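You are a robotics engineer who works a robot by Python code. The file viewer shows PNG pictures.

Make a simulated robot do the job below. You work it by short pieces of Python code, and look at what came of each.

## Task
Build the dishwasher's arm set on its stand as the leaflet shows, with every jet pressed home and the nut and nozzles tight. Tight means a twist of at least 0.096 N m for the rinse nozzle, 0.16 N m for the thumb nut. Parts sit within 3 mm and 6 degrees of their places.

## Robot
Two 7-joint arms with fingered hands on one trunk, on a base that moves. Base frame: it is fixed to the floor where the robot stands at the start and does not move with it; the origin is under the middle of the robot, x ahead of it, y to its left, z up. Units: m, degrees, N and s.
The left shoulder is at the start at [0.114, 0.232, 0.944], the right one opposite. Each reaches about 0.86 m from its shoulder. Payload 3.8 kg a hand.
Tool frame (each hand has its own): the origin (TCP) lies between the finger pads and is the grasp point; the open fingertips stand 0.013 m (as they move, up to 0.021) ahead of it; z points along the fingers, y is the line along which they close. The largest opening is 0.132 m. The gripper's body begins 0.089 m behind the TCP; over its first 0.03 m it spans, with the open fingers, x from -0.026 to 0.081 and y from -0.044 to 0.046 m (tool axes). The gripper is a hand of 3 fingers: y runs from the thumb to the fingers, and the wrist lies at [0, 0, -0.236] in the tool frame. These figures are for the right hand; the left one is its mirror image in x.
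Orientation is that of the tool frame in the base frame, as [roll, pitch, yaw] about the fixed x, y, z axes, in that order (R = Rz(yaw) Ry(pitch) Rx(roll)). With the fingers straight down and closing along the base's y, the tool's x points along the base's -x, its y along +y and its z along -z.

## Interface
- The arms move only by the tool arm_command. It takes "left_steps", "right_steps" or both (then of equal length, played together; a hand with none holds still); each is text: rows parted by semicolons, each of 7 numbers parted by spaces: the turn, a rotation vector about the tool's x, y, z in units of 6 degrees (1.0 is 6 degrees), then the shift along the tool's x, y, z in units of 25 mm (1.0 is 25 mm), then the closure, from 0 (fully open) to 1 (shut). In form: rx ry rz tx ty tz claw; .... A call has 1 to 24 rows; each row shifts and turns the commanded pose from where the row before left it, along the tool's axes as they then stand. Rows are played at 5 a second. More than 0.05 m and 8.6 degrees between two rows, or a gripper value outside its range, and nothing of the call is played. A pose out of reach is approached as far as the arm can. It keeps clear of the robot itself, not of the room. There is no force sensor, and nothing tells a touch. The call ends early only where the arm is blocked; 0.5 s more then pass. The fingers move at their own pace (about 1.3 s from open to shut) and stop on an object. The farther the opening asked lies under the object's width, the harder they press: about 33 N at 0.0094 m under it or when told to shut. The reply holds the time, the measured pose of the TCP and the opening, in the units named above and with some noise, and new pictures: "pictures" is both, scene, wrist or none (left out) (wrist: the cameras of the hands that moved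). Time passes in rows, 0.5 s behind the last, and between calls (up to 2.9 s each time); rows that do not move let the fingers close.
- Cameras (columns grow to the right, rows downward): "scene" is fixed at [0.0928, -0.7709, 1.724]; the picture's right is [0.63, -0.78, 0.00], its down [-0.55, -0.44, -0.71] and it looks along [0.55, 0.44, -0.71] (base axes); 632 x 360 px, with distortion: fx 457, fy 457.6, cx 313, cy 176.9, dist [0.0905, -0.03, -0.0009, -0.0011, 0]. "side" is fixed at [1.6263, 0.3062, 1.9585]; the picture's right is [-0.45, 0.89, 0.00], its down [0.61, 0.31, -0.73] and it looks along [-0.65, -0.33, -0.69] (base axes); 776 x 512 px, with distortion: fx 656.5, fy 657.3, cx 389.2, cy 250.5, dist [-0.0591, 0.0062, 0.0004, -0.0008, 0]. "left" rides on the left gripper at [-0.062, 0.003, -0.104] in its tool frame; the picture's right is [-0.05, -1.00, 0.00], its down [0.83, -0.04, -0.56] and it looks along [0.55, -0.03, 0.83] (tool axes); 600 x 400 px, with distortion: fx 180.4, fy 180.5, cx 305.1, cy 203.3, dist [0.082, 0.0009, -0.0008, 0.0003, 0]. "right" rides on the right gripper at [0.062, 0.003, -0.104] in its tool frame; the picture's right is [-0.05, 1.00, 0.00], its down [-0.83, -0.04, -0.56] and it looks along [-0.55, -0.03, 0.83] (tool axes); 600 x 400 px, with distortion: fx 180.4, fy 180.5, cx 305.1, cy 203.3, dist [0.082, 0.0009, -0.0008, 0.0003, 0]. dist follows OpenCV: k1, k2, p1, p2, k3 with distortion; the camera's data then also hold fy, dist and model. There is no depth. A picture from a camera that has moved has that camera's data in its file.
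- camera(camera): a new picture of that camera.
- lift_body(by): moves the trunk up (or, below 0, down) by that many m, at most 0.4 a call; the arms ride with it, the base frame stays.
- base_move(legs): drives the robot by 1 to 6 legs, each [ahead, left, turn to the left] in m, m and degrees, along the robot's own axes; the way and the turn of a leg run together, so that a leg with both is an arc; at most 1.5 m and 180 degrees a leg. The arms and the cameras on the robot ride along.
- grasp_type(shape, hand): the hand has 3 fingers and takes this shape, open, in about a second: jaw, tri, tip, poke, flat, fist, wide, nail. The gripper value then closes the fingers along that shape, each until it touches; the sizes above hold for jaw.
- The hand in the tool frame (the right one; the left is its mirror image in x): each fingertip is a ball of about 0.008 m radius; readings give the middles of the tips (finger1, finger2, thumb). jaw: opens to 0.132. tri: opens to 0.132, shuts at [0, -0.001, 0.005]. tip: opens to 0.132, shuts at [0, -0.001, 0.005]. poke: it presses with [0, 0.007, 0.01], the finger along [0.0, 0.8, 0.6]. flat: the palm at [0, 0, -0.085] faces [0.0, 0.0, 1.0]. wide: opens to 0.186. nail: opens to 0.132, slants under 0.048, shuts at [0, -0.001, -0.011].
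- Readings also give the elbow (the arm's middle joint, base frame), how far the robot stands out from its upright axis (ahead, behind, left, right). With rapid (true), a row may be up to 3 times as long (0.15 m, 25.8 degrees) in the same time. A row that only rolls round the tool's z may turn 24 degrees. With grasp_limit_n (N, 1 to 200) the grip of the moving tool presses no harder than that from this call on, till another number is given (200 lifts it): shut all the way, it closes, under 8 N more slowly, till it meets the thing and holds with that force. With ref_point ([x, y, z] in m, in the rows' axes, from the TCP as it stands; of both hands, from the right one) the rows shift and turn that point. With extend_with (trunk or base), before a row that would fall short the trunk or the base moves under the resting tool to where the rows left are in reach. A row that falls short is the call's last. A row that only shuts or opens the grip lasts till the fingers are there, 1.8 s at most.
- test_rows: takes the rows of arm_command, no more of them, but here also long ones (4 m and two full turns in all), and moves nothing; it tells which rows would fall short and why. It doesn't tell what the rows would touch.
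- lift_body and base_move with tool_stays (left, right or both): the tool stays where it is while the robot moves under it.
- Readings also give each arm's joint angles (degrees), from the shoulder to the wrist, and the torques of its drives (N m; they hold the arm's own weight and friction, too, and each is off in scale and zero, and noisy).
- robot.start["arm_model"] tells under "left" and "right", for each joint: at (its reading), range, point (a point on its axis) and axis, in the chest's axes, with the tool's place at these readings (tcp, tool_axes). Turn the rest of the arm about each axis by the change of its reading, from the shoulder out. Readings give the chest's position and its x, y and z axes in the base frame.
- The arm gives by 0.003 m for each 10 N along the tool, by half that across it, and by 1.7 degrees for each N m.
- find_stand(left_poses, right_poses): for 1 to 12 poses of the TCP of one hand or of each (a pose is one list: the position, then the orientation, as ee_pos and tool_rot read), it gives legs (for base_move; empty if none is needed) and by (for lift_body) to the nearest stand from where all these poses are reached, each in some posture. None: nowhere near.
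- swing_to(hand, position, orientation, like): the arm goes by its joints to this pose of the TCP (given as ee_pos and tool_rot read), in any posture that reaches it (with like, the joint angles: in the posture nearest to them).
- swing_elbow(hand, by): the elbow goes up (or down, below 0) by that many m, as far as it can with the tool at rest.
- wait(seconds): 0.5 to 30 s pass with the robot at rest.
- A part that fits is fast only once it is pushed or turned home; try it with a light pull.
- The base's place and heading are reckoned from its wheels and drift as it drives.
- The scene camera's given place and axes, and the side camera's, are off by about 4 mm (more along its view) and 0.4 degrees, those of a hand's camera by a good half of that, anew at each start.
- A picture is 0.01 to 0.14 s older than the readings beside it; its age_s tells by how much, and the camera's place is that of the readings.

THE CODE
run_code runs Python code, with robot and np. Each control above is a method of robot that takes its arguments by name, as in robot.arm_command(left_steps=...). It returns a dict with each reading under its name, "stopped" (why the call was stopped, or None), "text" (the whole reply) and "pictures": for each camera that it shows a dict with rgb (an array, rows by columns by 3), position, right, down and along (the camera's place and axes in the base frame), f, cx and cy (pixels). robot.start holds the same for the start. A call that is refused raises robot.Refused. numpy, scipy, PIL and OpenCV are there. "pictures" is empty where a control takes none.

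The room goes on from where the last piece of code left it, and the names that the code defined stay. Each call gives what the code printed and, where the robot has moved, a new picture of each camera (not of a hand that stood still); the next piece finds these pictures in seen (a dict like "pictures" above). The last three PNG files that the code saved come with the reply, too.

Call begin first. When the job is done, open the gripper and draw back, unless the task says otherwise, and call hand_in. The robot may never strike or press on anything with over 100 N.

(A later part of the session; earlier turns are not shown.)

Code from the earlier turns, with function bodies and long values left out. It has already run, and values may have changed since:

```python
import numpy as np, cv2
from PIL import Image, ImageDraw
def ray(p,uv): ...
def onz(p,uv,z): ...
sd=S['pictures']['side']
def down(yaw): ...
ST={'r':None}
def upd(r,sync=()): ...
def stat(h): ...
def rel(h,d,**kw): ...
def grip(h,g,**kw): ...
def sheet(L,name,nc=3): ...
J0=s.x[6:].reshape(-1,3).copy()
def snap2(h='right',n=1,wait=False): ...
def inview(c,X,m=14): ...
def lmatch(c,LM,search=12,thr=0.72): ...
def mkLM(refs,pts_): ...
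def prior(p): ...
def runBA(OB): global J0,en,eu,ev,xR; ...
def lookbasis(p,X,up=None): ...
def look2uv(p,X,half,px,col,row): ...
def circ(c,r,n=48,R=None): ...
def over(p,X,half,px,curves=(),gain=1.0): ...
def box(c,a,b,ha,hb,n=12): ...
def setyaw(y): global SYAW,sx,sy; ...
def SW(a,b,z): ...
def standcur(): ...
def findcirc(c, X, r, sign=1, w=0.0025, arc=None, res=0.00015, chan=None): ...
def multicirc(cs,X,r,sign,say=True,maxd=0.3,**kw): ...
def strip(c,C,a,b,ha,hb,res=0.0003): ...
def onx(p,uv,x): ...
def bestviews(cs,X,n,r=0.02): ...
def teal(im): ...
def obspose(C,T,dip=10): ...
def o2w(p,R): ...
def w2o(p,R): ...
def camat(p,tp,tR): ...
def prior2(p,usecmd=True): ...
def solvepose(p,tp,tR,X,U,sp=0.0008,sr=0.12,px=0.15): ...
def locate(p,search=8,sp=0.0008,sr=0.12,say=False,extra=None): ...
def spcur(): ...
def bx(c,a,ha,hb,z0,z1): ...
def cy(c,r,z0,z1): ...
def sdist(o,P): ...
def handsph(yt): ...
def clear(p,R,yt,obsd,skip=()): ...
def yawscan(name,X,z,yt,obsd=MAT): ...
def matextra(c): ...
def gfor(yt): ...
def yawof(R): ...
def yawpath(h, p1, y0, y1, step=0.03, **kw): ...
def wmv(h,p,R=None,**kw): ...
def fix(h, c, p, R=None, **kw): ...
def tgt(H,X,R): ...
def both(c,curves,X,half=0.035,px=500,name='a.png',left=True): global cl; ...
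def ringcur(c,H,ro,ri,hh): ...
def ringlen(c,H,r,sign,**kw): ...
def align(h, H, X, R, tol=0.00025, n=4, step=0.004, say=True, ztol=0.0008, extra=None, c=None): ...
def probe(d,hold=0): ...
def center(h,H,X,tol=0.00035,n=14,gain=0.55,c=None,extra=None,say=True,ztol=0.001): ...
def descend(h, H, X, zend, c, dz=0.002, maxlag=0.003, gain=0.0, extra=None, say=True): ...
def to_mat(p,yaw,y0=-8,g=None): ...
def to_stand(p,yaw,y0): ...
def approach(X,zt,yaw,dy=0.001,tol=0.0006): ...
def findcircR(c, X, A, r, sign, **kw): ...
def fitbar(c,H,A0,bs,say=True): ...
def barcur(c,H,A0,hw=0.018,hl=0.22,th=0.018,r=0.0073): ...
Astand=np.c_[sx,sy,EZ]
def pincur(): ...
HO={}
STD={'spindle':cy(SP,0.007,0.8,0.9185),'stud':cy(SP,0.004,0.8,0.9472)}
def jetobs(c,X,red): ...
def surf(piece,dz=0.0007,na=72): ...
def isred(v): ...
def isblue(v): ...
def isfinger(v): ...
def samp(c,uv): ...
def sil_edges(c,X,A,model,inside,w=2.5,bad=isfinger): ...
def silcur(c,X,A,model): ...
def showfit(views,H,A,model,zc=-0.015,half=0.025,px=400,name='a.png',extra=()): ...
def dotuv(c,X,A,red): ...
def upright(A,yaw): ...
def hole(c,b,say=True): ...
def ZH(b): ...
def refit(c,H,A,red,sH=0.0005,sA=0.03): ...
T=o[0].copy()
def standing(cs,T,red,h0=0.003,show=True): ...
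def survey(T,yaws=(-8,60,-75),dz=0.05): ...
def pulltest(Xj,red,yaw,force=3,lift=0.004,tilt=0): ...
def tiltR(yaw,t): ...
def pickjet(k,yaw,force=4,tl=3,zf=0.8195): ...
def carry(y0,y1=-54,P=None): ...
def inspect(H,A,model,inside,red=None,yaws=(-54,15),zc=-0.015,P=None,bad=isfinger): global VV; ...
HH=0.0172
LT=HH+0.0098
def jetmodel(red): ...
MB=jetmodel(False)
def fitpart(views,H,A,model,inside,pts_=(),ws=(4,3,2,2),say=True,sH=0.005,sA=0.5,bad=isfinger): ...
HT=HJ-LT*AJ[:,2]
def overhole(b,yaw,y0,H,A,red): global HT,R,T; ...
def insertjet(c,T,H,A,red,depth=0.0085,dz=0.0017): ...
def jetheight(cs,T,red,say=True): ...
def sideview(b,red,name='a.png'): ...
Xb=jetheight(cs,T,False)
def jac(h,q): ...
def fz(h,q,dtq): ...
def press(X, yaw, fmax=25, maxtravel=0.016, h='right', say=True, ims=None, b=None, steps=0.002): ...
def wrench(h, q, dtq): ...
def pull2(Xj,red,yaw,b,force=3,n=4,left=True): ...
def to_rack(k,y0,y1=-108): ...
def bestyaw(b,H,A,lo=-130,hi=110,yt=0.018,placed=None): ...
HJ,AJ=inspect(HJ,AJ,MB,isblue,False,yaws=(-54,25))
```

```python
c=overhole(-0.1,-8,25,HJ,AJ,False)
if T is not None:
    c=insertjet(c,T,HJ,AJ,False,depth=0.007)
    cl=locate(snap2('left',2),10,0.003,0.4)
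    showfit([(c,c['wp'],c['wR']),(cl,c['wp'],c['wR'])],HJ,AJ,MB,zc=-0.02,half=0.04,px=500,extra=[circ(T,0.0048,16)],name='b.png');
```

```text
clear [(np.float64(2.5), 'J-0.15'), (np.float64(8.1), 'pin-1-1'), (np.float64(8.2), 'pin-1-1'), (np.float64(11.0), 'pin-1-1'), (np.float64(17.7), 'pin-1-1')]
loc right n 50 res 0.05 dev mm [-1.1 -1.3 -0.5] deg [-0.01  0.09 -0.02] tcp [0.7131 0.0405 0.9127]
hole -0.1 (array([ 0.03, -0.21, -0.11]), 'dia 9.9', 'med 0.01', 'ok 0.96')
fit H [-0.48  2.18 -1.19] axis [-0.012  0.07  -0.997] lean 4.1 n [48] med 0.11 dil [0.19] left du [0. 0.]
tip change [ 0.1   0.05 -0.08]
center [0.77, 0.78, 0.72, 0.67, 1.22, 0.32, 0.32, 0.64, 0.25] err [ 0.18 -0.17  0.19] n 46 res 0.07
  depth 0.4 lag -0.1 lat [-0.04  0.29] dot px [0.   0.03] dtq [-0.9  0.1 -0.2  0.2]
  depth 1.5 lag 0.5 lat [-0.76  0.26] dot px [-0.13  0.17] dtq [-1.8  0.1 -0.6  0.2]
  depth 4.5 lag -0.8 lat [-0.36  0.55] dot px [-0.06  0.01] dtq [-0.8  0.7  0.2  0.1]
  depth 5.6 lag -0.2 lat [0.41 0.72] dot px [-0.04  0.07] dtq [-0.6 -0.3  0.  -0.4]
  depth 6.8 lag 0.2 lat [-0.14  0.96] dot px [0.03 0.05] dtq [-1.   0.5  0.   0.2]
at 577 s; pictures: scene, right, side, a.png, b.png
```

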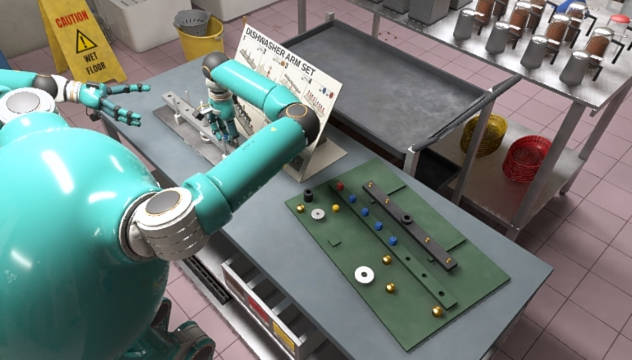

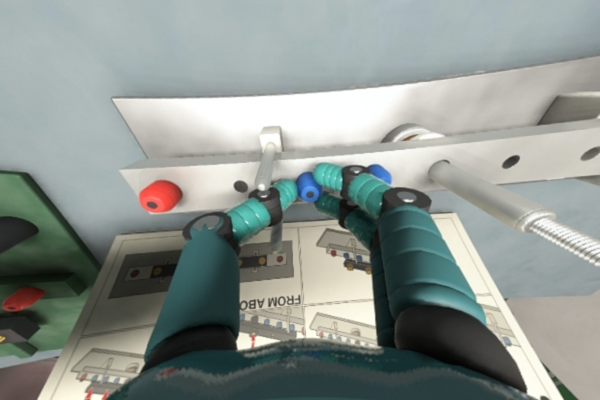

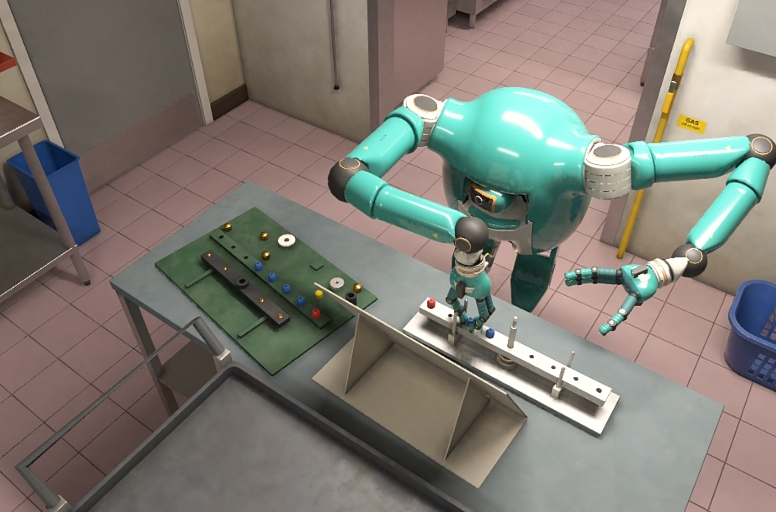

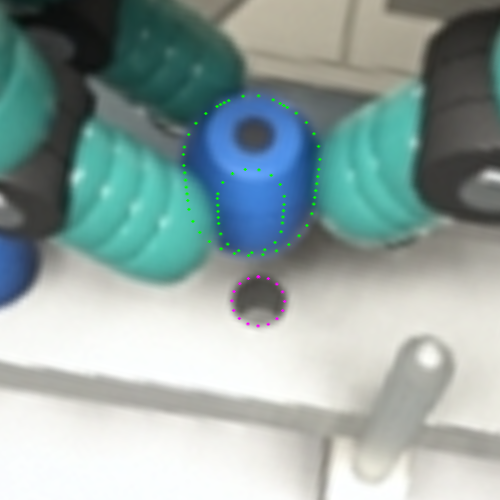

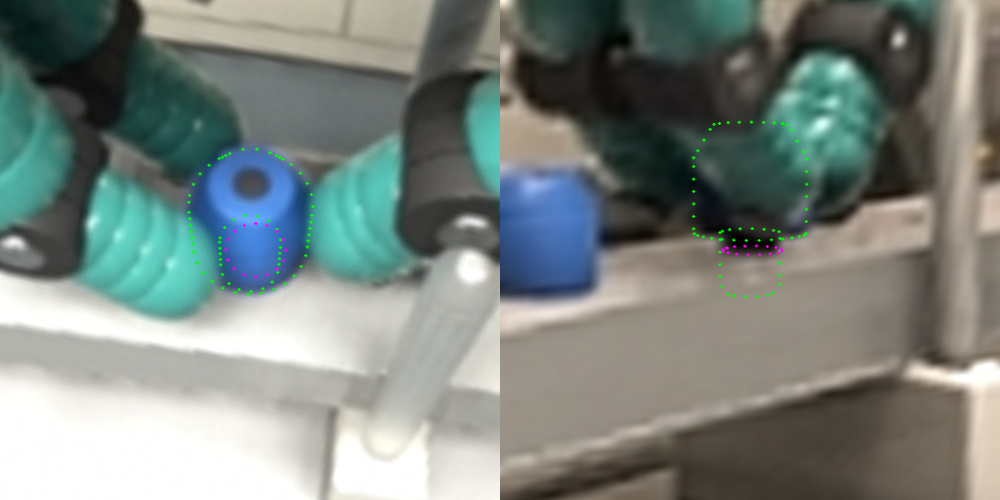

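```python
def release(T,red,b,up=0.03,yt=0.0195):
    grip('right',gfor(yt),say=False,hold=1); rel('right',[0,0,up],step=0.006,say=False)
    c=locate(snap2(n=2)); uv=dotuv(c,T+[0,0,HH],np.eye(3),red)
    if uv is None: print('no dot'); return c,T+[0,0,HH]
    P=onz(c,uv,T[2]+HH); print('top, if seated, is off the hole by',((P-T)@Astand*1000).round(1)[:2]); return c,P
c,Xb=release(T,False,-0.1); im=sideview(-0.1,False); sheet([im],'b.png')
pull2(Xb,False,-8,-0.1,n=2)
```

```text
top, if seated, is off the hole by [0.3 0.9]
center [3.71, 0.18] err [0.18 0.01 0.41] n 42 res 0.07
hand [-0.4  0.1 -0.3] F [-0.1 -0.3 -0.2] jet top [-0.3 -2.   0.3] 0.0118
hand [ 0.1 -0.4  1. ] F [ 0.3 -0.7  0.3] jet top [-0.4 -2.5  2.5] 0.0118
hand [ 0.2 -0.4  2.8] F [-0.  -0.3  1. ] jet top [-0.3 -2.1  4. ] 0.0115
at 587 s; pictures: scene, right, side, b.png, a.png
```

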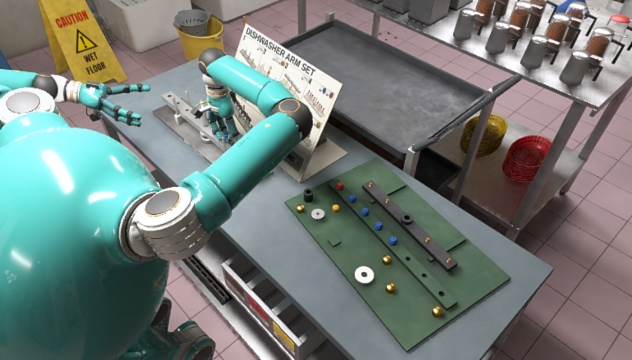

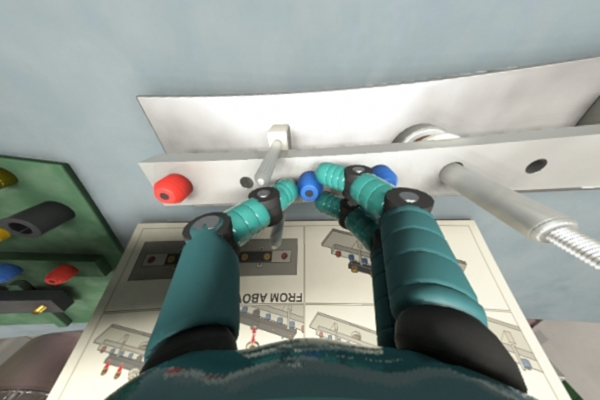

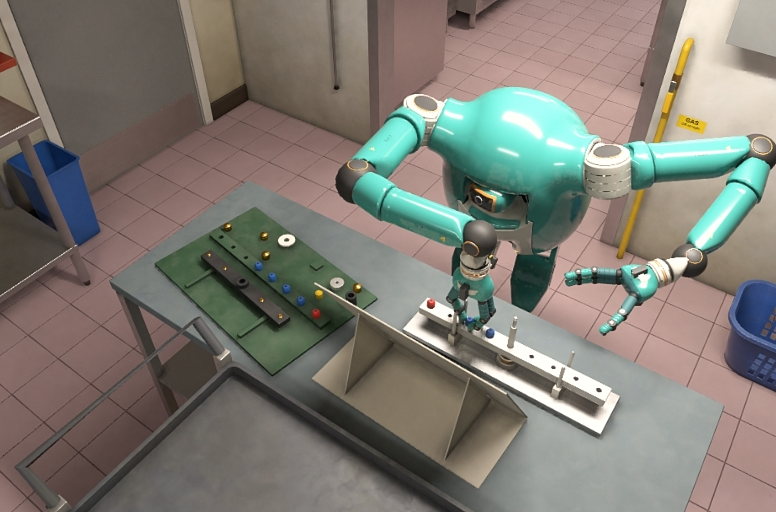

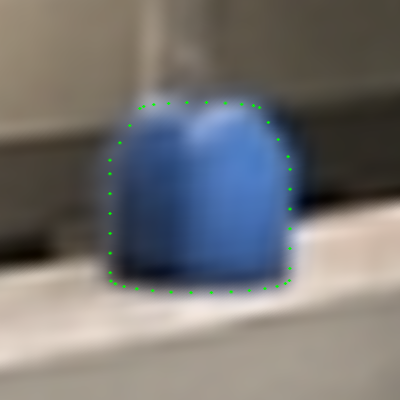

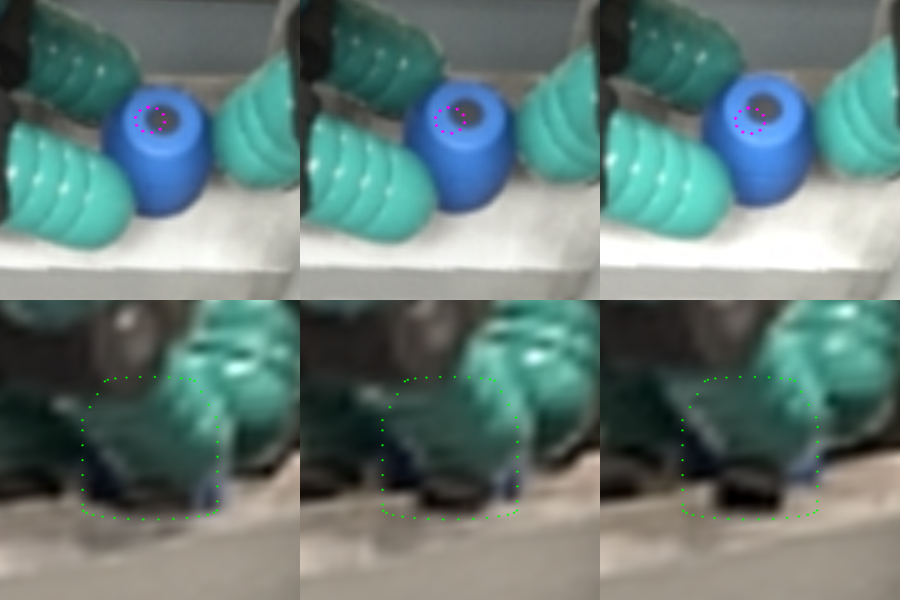

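```python
def press(X,yaw,fmax=25,maxtravel=0.019,h='right',steps=0.002,say=True):
    R=down(yaw); c=locate(snap2(h)); t=c['tips'][2]; Hp=np.array([0,t[1]*0.6+c['tips'][:2,1].mean()*0.4,t[2]+0.012])
    c=center(h,Hp,X+[0,0,0.008],tol=0.0009,n=4,c=c,say=False); c=center(h,Hp,X+[0,0,0.003],tol=0.0006,n=4,c=c,say=False)
    tq0=np.array(c['tq']); tr=0; F=0; log=[]
    while tr<maxtravel:
        rel(h,[0,0,-steps],say=False); tr+=steps; r=ST['r']; F=fz(h,r[h+'_joint angles'],np.array(r[h+'_joint torques'])-tq0); log.append(round(float(F),1))
        if F>fmax: break
    rel(h,[0,0,0],hold=2,say=False); c=locate(snap2(h))
    if say: print('press F',log,'pt',((c['wp']+c['wR']@Hp-X)*1000).round(1))
    rel(h,[0,0,tr+0.012],step=0.004,say=False)
    return F
rel('right',[0,0,-0.003],step=0.0015,say=False)
c,Xb=release(T,False,-0.1)
grip('right',1.0,grasp_limit_n=33,hold=3,say=False)
press(Xb,-8,fmax=10)
pull2(Xb,False,-8,-0.1,n=2)
```

```text
top, if seated, is off the hole by [0.3 0.3]
press F [-0.0, -0.1, 2.5, 5.3, 10.2] pt [ 0.1 -0.9 -1.7]
center [3.18, 1.15, 0.89, 0.17] err [-0.15  0.08  0.1 ] n 42 res 0.07
hand [ 0.1 -0.1 -0. ] F [-0.1 -0.1  0.1] jet top [0.  0.3 0.3] 0.0094
hand [ 0.1 -0.1  0.5] F [-0.4 -0.5  3.2] jet top [0.  0.3 0.4] 0.0093
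hand [ 0.1 -0.1  2.2] F [-0.2 -0.5  4.4] jet top [0.1 0.5 1.7] 0.0087
at 616 s; pictures: scene, side, a.png
```

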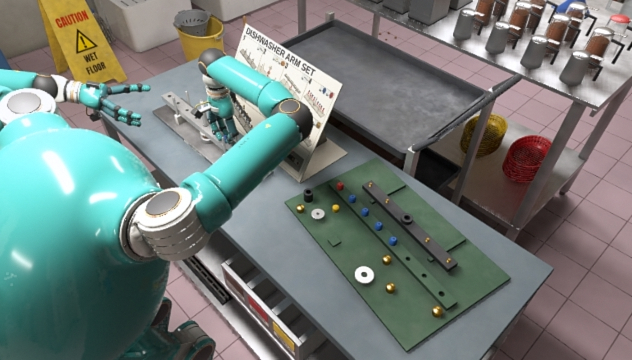

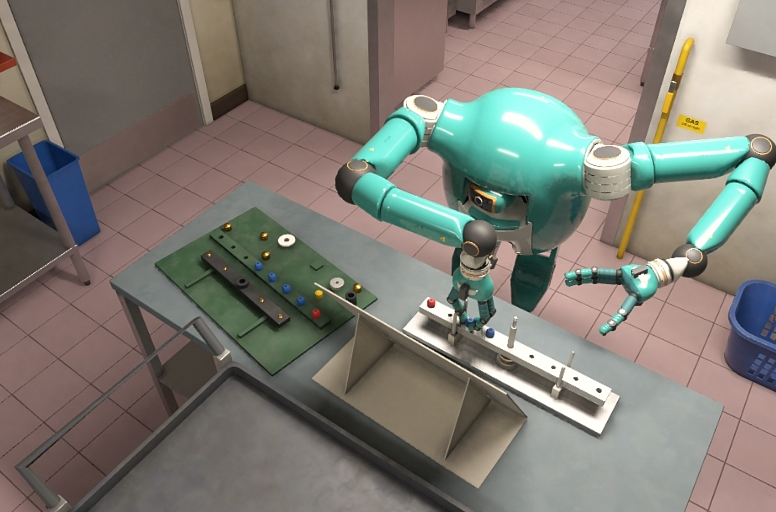

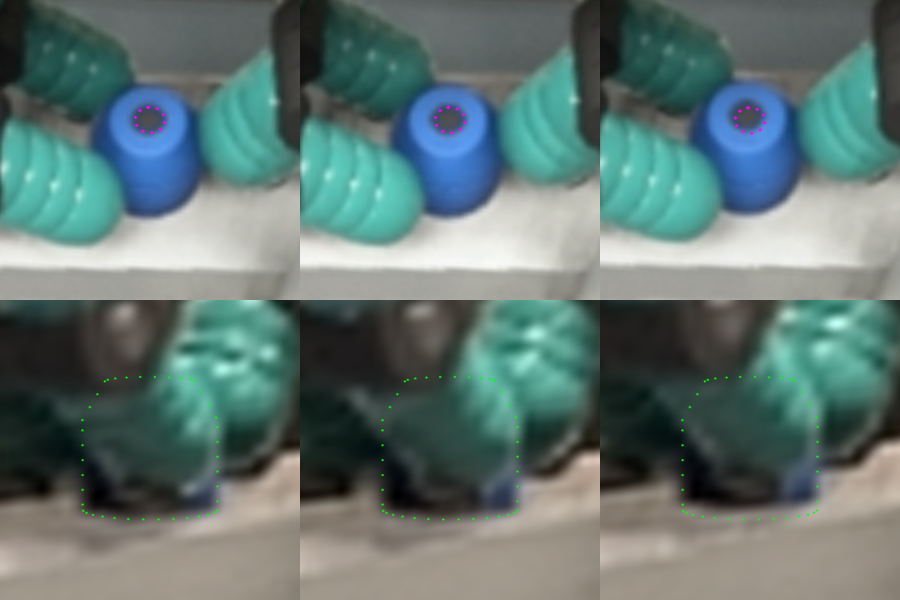

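```python
rel('right',[0,0,-0.003],step=0.0015,say=False)
c,Xb=release(T,False,-0.1)
grip('right',1.0,grasp_limit_n=33,hold=3,say=False)
press(Xb,-8,fmax=20)
wmv('right',T+[0,0,0.11],down(-8),step=0.015,say=False); grip('right',gfor(0.0195),say=False)
to_rack(4,-8)
HJ,AJ,c=pickjet(4,-108,zf=0.8212); Image.open('a.png').save('b.png')
carry(-108)
HJ,AJ=inspect(HJ,AJ,MB,isblue,False,yaws=(-54,25))
STD.pop('J0.05'); STD.pop('J0.1'); STD.pop('J0.15'); STD.pop('J0.2')
bestyaw(-0.15,HJ,AJ);
```

```text
top, if seated, is off the hole by [0.6 0.7]
press F [-0.4, 2.1, 6.2, 10.7, 14.1, 16.9, 20.4] pt [ 0.2 -0.6 -1.6]
tips [ 0.0195  0.0046  0.0196  0.0042 -0.022   0.005 ] jet seen off [-0.  0.  0.]
center [0.25] err [ 0.19  0.15 -0.68] n 2 res 0.02
tips [ 0.0131  0.0065  0.0133  0.0054 -0.0142  0.0035] 0.0095 moved by [ 0.9 -0.6  0. ]
fit H [-0.03  2.85 -1.  ] axis [ 0.     0.082 -0.997] lean 4.7 n [25] med 0.03 dil [0.53] left du [0. 0.]
tips [ 0.0131  0.0065  0.0133  0.0054 -0.0142  0.0035] 0.0095
n 54 125 res 0.10 0.12
n 51 119 res 0.07 0.11
fit H [ 0.03  2.93 -1.11] axis [ 0.026  0.074 -0.997] lean 4.5 n [49, 42, 50, 27] med 0.14 dil [ 0.09 -0.12  0.53  0.12] left du [-0.61  0.01]
[(95, 4.7), (-112, 4.6), (-109, 4.4), (92, 3.7), (-106, 3.1), (98, 3.0), (-115, 2.9), (89, 2.4)]
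at 658 s; pictures: scene, right, side, b.png, a.png
```

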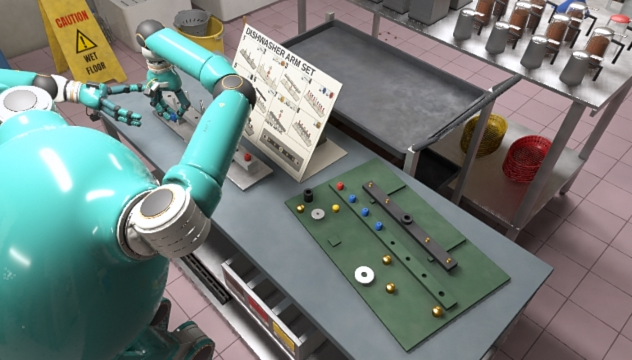

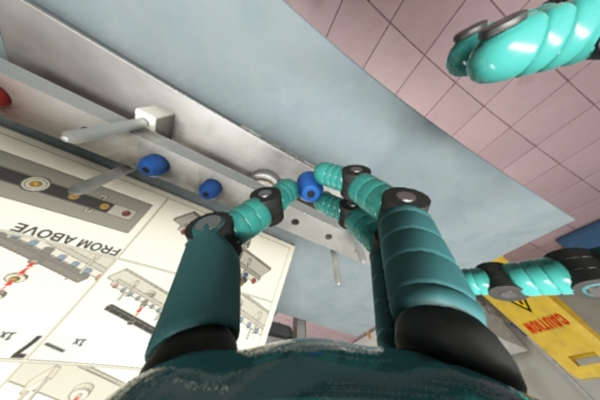

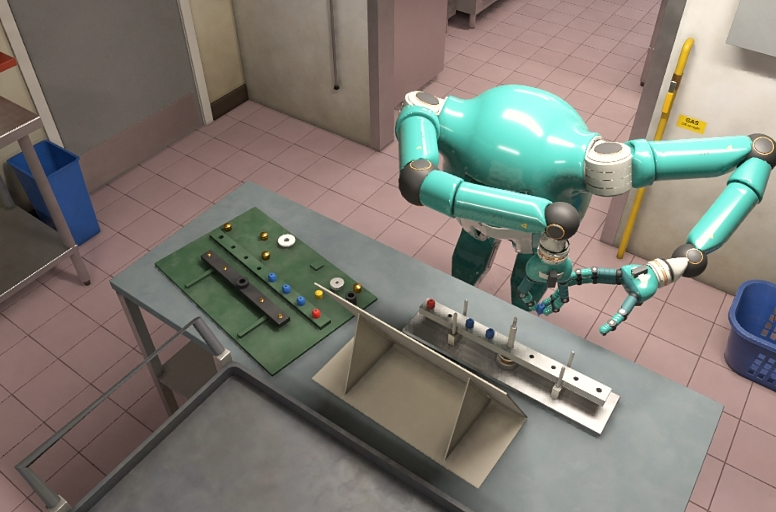

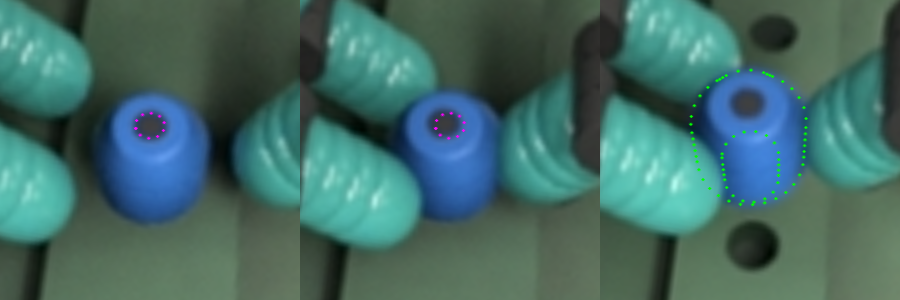

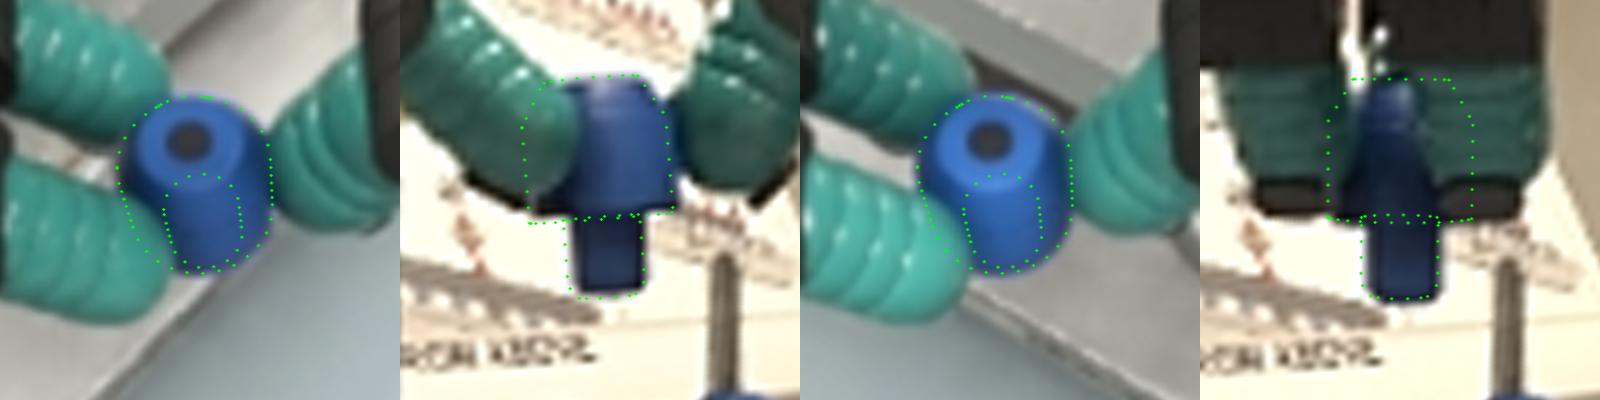

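```python
c=overhole(-0.15,94,25,HJ,AJ,False)
sheet([over(c,T+[0,0,0.035],0.07,700)],'b.png')
```

```text
clear [(np.float64(4.2), 'pin-1-1'), (np.float64(4.2), 'pin-1-1'), (np.float64(4.2), 'pin-1-1'), (np.float64(6.5), 'pin-1-1'), (np.float64(15.4), 'pin-1-1')]
loc right n 65 res 0.08 dev mm [ 0.2 -0.8 -1.2] deg [-0.03  0.01  0.11] tcp [ 0.7101 -0.0078  0.9144]
hole -0.15 (array([ 0.27,  0.2 , -0.14]), 'dia 9.7', 'med 0.00', 'ok 1.00')
fit H [-0.02  2.98 -1.17] axis [ 0.012  0.061 -0.998] lean 3.6 n [24] med 0.05 dil [0.15] left du [0. 0.]
tip change [ 0.35  0.4  -0.03]
at 664 s; pictures: scene, right, side, a.png, b.png
```

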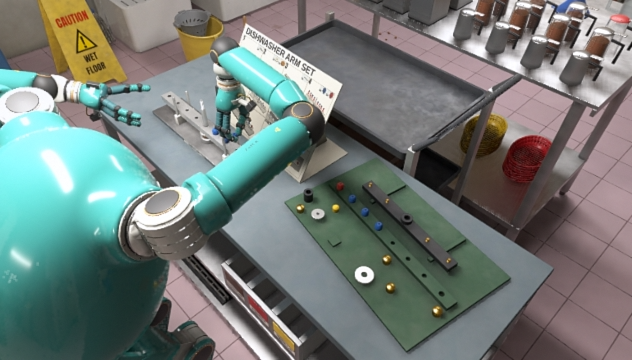

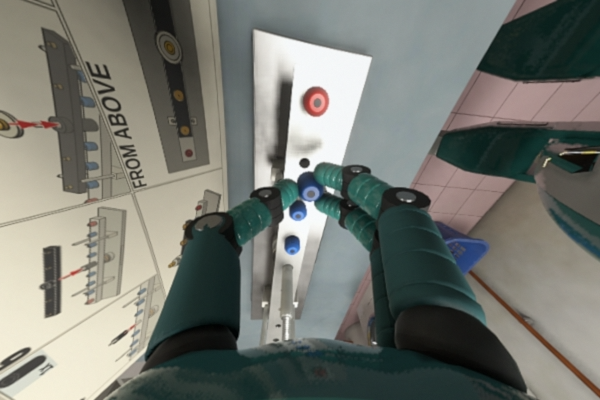

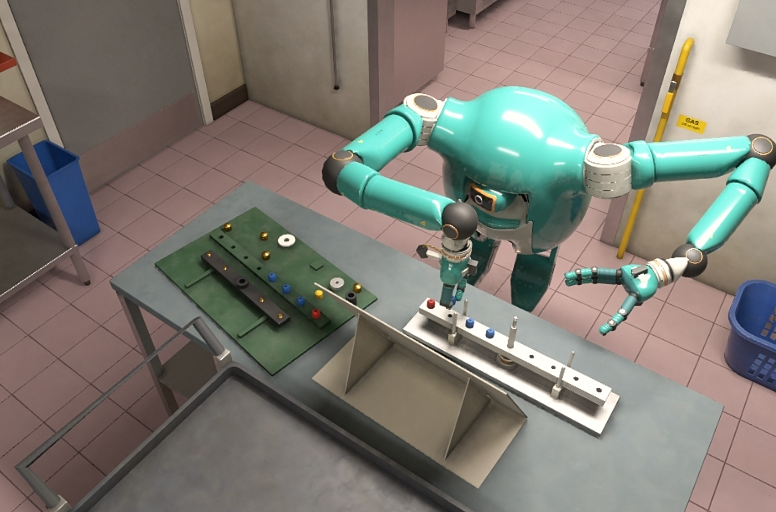

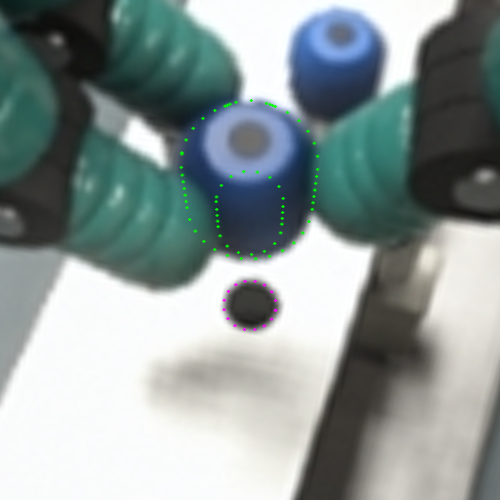

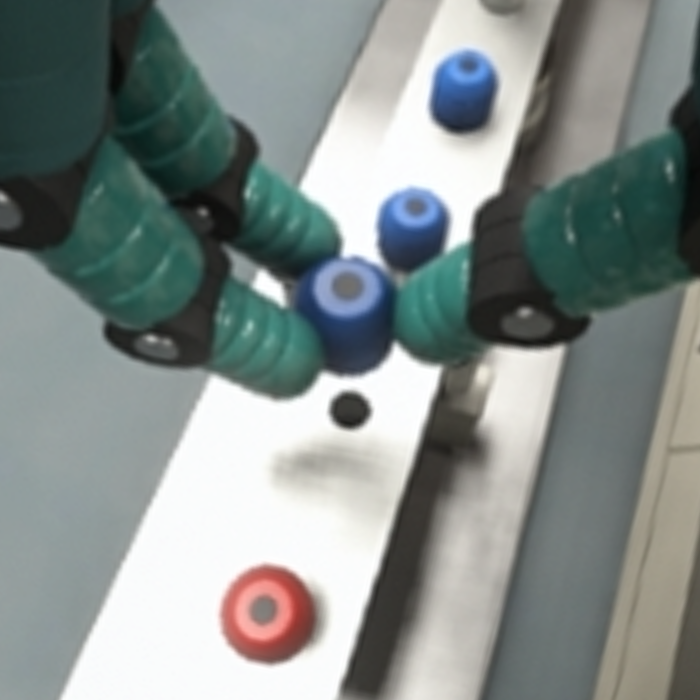

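```python
c=insertjet(c,T,HJ,AJ,False,depth=0.007)
P=c['wp']+c['wR']@HT
if T[2]-P[2]>0.0055:
    c,Xb=release(T,False,-0.15); sheet([over(c,T+[0,0,0.01],0.04,400),sideview(-0.15,False)],'b.png')
    if np.linalg.norm((Xb-T)[:2])<0.0016:
        grip('right',1.0,grasp_limit_n=33,hold=3,say=False); press(Xb,94,fmax=12)
        pull2(Xb,False,94,-0.15,n=2)
```

```text
center [0.7, 0.25] err [-0.25  0.03 -0.7 ] n 44 res 0.11
  depth -0.2 lag -0.4 lat [ 0.4  -0.16] dot px [-0.    0.01] dtq [ 0.1 -0.9 -0.1  0.2]
  depth 1.2 lag -0.1 lat [ 0.4  -0.12] dot px [0.01 0.01] dtq [-0.1 -1.  -0.1 -0. ]
  depth 3.0 lag -0.2 lat [-0.46 -0.51] dot px [ 0.02 -0.06] dtq [-0.2 -0.1 -0.   0.2]
  depth 5.0 lag -0.5 lat [ 0.4  -0.07] dot px [0.   0.02] dtq [ 0.1 -0.9 -0.1  0.1]
  depth 6.5 lag -0.3 lat [ 0.44 -0.07] dot px [ 0.02 -0.01] dtq [-0.1 -1.  -0.1  0. ]
  depth 7.7 lag -0.7 lat [ 0.43 -0.11] dot px [0.   0.02] dtq [ 0.2 -0.8 -0.   0.2]
top, if seated, is off the hole by [0.2 0.1]
press F [-0.4, 1.0, 4.5, 8.6, 13.7] pt [ 0.2 -0.2 -1.6]
center [5.72, 1.4, 0.2] err [ 0.13 -0.15  0.57] n 33 res 0.10
hand [-0.3  0.  -0.3] F [0.2 0.4 0.5] jet top [0.4 0.  0.6] 0.0115
hand [-0.3  0.2  1.6] F [-0.  -0.2  2.6] jet top [0.4 0.  2.5] 0.0115
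hand [-0.   0.3  3.8] F [ 0.1 -0.   2. ] jet top [0.6 0.1 4.9] 0.0114
at 688 s; pictures: scene, right, side, b.png, a.png
```

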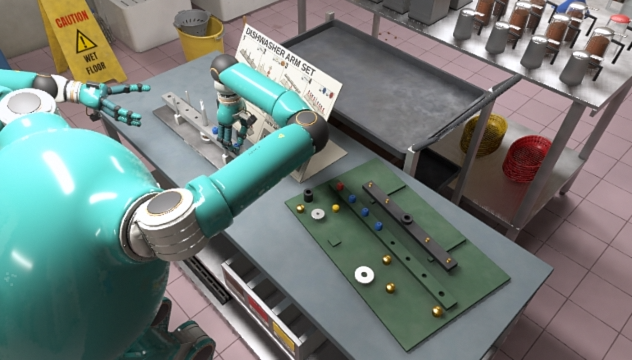

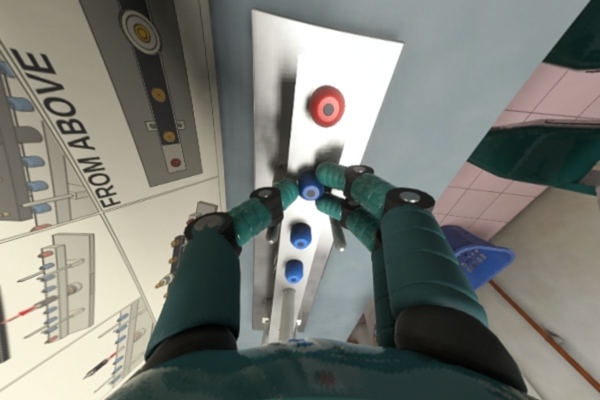

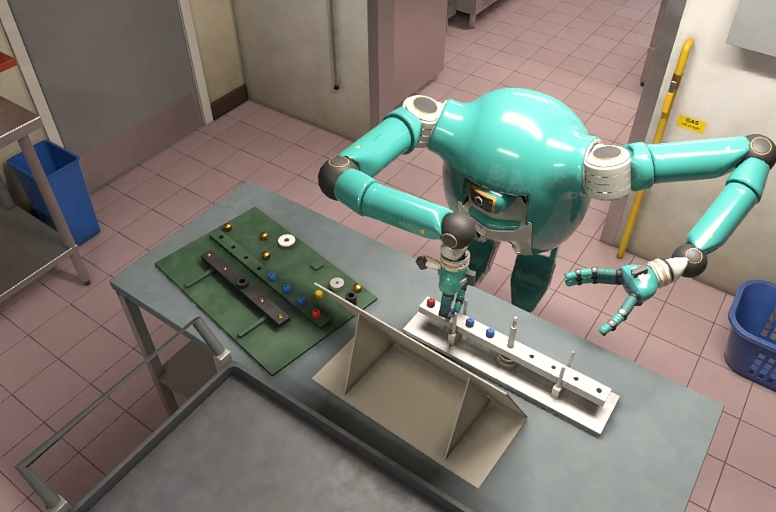

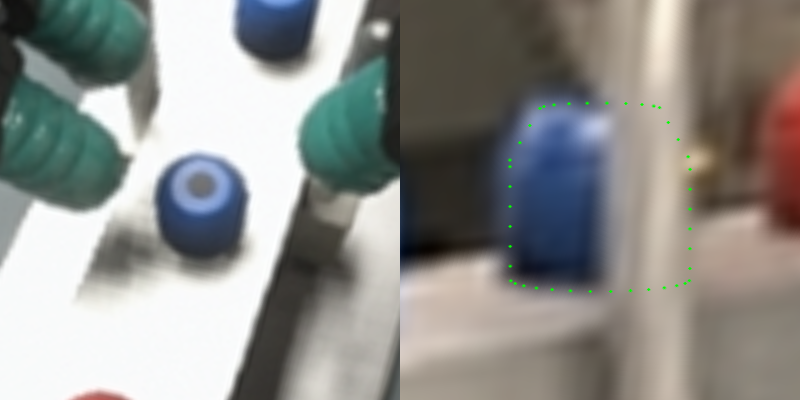

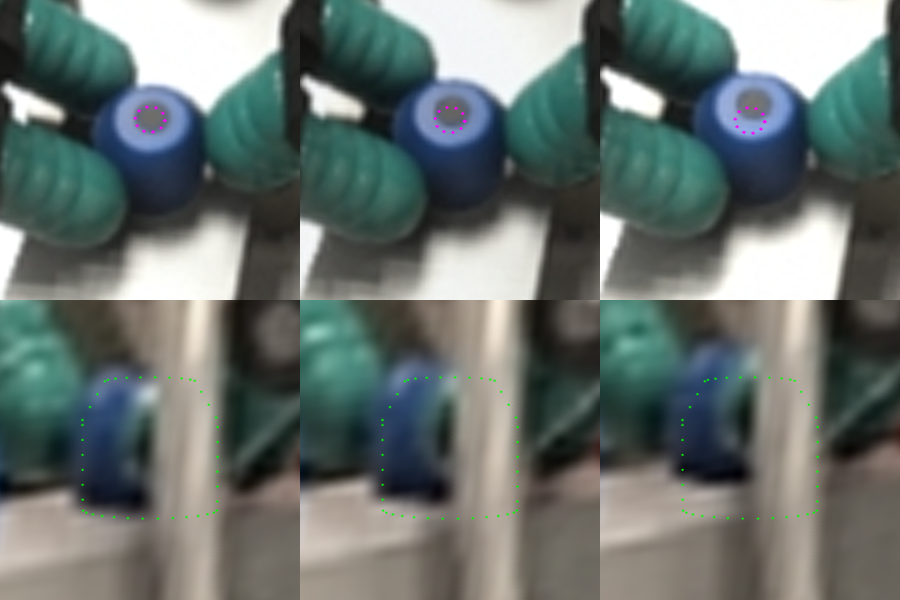

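```python
rel('right',[0,0,-0.0042],step=0.0015,say=False)
c,Xb=release(T,False,-0.15)
wmv('right',T+[0,0,0.11],down(94),step=0.015,say=False)
to_rack(3,94)
HJ,AJ,c=pickjet(3,-108,zf=0.8212); Image.open('a.png').save('b.png')
carry(-108)
HJ,AJ=inspect(HJ,AJ,MB,isblue,False,yaws=(25,-54)); Image.open('a.png').save('c.png')
bestyaw(0.05,HJ,AJ);
c=overhole(0.05,-70,-54,HJ,AJ,False)
```

```text
top, if seated, is off the hole by [0.3 0.2]
tips [ 0.0206  0.0062  0.021   0.005  -0.0222  0.004 ] jet seen off [0.5 0.4 0. ]
center [0.81, 0.57] err [0.5  0.26 0.51] n 0 res 0.00
tips [ 0.0127  0.0057  0.0125  0.0065 -0.0152  0.004 ] 0.0092 moved by [-0.  -0.3  0. ]
fit H [-0.5   2.34 -2.06] axis [-0.001  0.054 -0.999] lean 3.1 n [19] med 0.01 dil [0.76] left du [0. 0.]
tips [ 0.0127  0.0057  0.0125  0.0065 -0.0152  0.004 ] 0.0092
n 51 121 res 0.08 0.12
n 53 125 res 0.09 0.11
fit H [-1.33  2.57 -0.89] axis [-0.003  0.067 -0.998] lean 3.9 n [47, 29, 51, 39] med 0.11 dil [ 0.42 -0.1   0.14 -0.07] left du [-0.84 -0.  ]
[(-79, 33.4), (-82, 32.6), (-76, 31.9), (-85, 31.6), (-88, 30.6), (-73, 30.2), (-91, 29.6), (-94, 28.6)]
clear [(np.float64(28.3), 'spindle'), (np.float64(28.3), 'spindle'), (np.float64(28.3), 'spindle'), (np.float64(28.7), 'spindle'), (np.float64(30.7), 'spindle')]
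loc right n 60 res 0.10 dev mm [ 0.3 -0.2 -0.9] deg [-0.07 -0.08  0.08] tcp [0.7299 0.1905 0.9133]
hole 0.05 (array([-0.02,  0.53, -0.05]), 'dia 10.0', 'med 0.02', 'ok 1.00')
fit H [-1.45  2.81 -0.8 ] axis [-0.035  0.086 -0.996] lean 5.3 n [48] med 0.06 dil [0.01] left du [0. 0.]
tip change [ 0.73 -0.27  0.03]
at 728 s; pictures: scene, right, side, b.png, c.png, a.png
```

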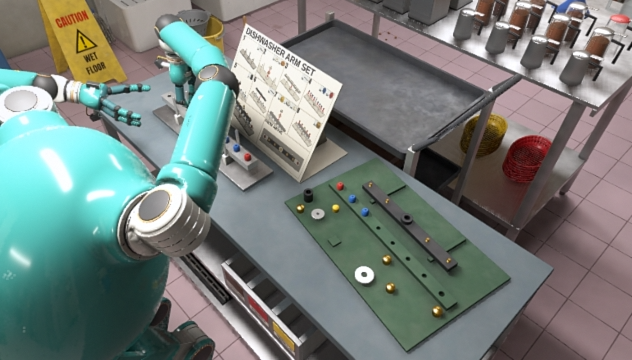

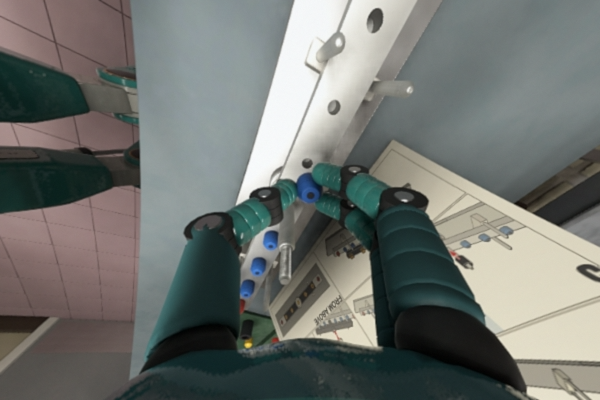

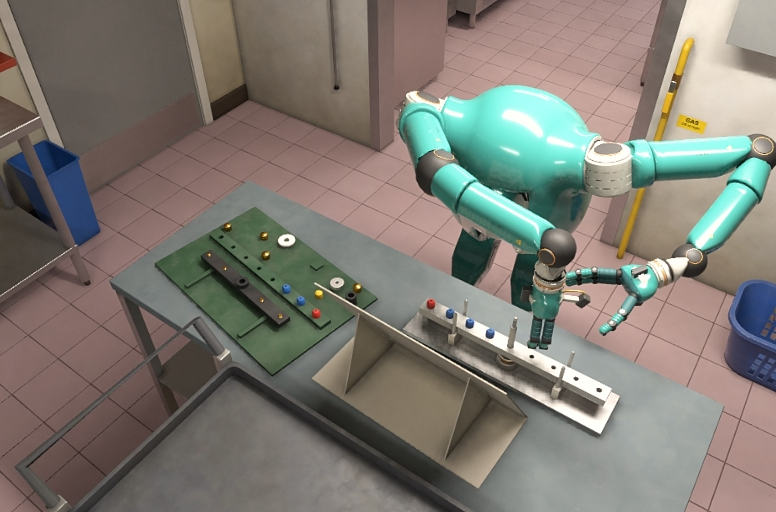

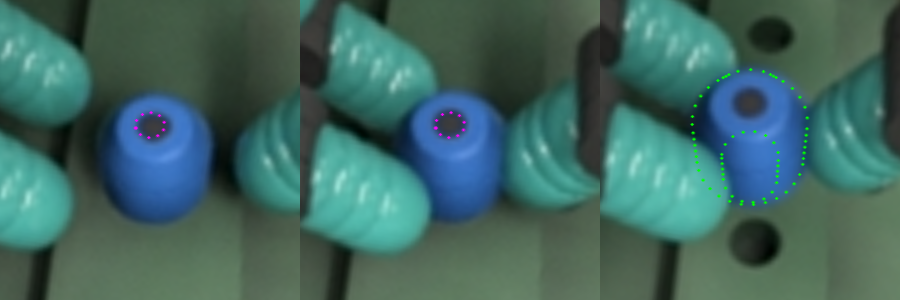

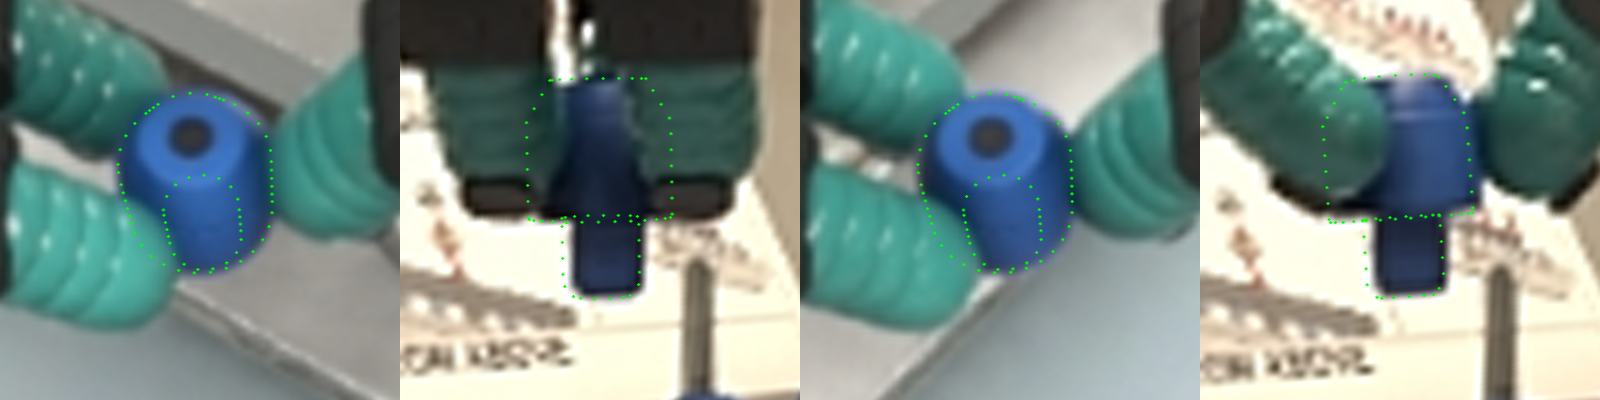

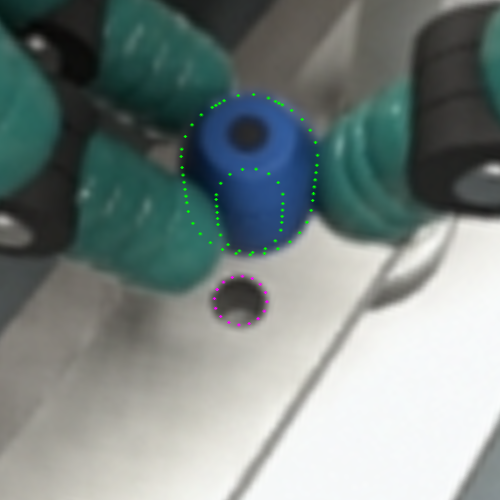

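```python
def seat(c,b,yaw,red,fmax,dopress=True,left=True):
    global Xb
    c=insertjet(c,T,HJ,AJ,red,depth=0.007); P=c['wp']+c['wR']@HT
    if T[2]-P[2]<0.0055: print('NOT IN'); return False
    c,Xb=release(T,red,b); sheet([over(c,T+[0,0,0.01],0.04,400)]+([sideview(b,red)] if left else []),'b.png')
    STD['J%g'%b]=cy(SW(0,b,0),0.009,0.85,0.8735)
    if np.linalg.norm((Xb-T)[:2])>0.0016: print('OFF'); return False
    if dopress:
        grip('right',1.0,grasp_limit_n=33,hold=3,say=False); press(Xb,yaw,fmax=fmax)
        pull2(Xb,red,yaw,b,n=2,left=left)
    return True
seat(c,0.05,-70,False,19)
```

```text
center [0.82, 0.32, 0.22] err [-0.17 -0.13  0.3 ] n 39 res 0.11
  depth -0.3 lag 0.7 lat [-0.61  1.04] dot px [-0.   -0.02] dtq [-0.4 -0.1 -0.2 -0.4]
  depth 1.6 lag 0.5 lat [-0.46  0.76] dot px [ 0.08 -0.03] dtq [-0.5 -0.3 -0.1  0.2]
  depth 2.4 lag 1.4 lat [-0.48  0.57] dot px [0.25 0.49] dtq [-1.8 -0.6 -0.5  0.5]
  depth 5.9 lag -0.4 lat [-0.27  0.14] dot px [-1.36  0.32] dtq [ 0.1 -0.4  0.3 -0.1]
  depth 6.6 lag 0.4 lat [-0.49  0.12] dot px [-1.17  0.19] dtq [-0.5  0.1 -0.   0.3]
top, if seated, is off the hole by [-0.2  0.4]
press F [-0.2, -0.6, 4.0, 7.4, 10.5, 13.1, 17.8, 20.3] pt [-1.6 -0.  -2.7]
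center [4.09, 0.48, 0.26, 0.3] err [ 0.25 -0.17  0.26] n 29 res 0.09
hand [-0.2 -0.2 -0. ] F [-1.7 -1.  -0.7] jet top [-0.  -0.   1.2] 0.0097
hand [ 0.1 -0.2  1.4] F [-0.5 -0.6  3.2] jet top [-0.1 -0.   1.7] 0.0094
hand [-0.1  0.6  3.9] F [-0.9  0.3  0.2] jet top [-0.1 -0.   1.4] 0.0089
at 753 s; pictures: scene, right, side, b.png, a.png
```

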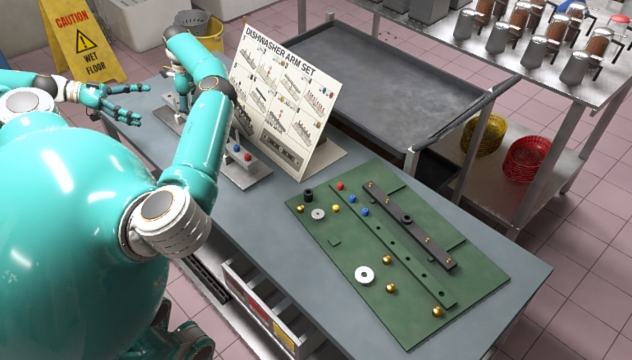

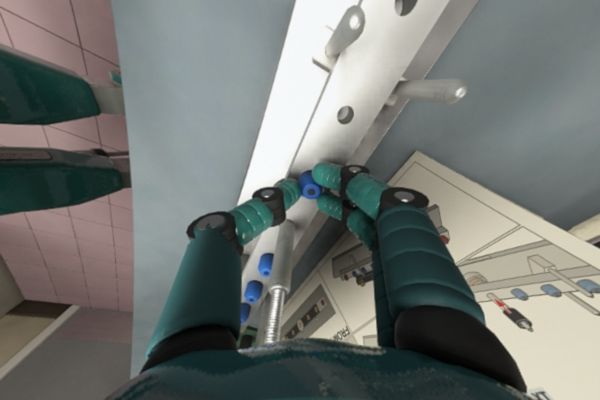

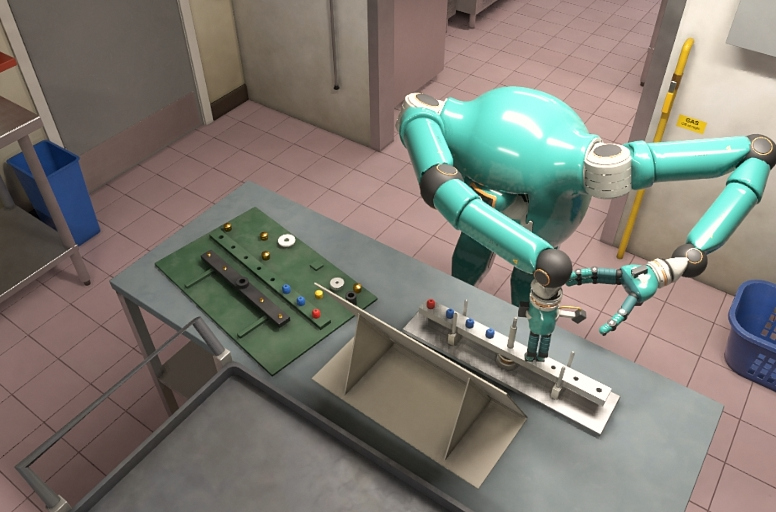

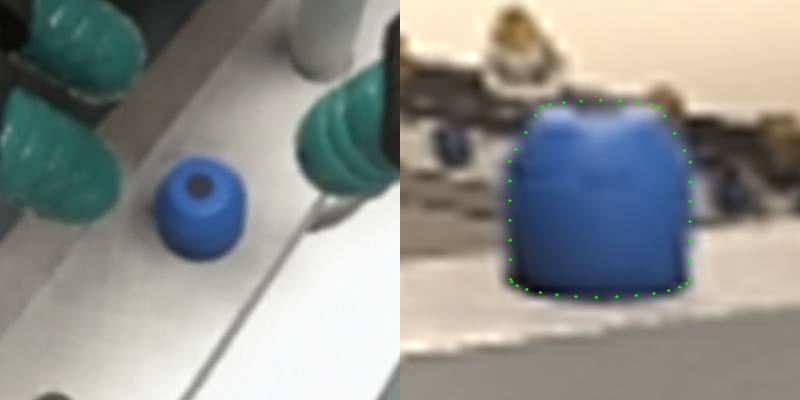

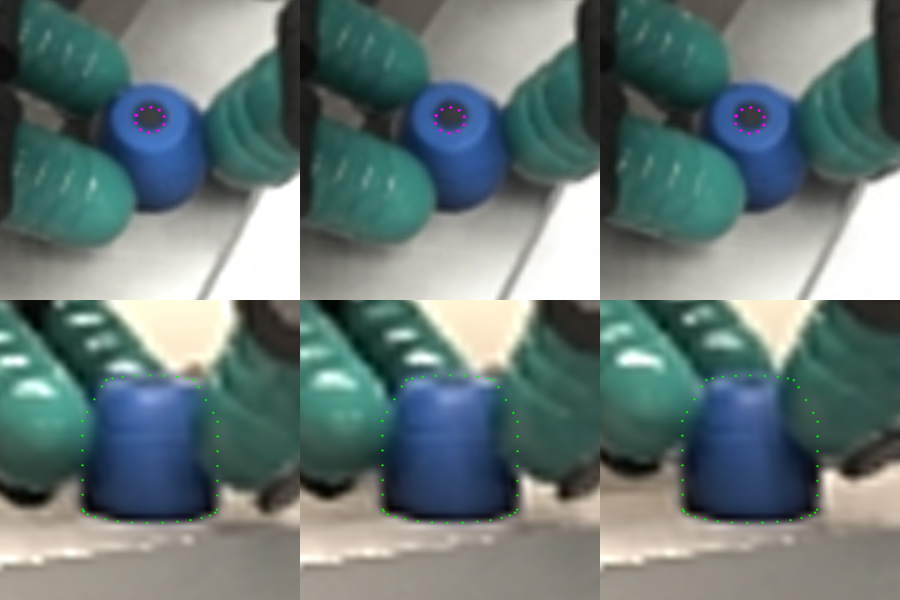

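```python
c,Xb=release(T,False,0.05); wmv('right',T+[-0.01,0,0.135],down(-70),step=0.015,say=False)
yawpath('right',[0.66,-0.10,0.99],-70,-26,say=False)
print('basket',onz(sd,(735,320),0.25))
def basemove(legs):
    r=robot.base_move(legs=legs); upd(r,('left','right')); print(r['robot x, y, heading'],r['stopped']); print(stat('right')); print(stat('left'))
basemove([[0.0,0.098,0],[0,0,18]])
```

```text
top, if seated, is off the hole by [ 0.1 -0.3]
basket [-0.2196  0.712   0.25  ]
[0.2523, 0.0669, 18.2] None
right t=762.1 p=[0.6617 0.1202 0.9912] rpy=[180.   -0.1 171.7] open=0.0267 q=[125.7, 58.7, -67.0, 116.0, 111.6, -97.0, 24.3] err_mm=[0. 0. 0.] errdeg=[0. 0. 0.]
left t=762.1 p=[0.5114 0.4538 0.9408] rpy=[179.8 -74.9 -28.8] open=0.132 q=[119.2, 145.5, -126.0, 141.4, 2.5, 26.5, -24.8] err_mm=[0. 0. 0.] errdeg=[0. 0. 0.]
at 762 s; pictures: scene, right, left, side
```

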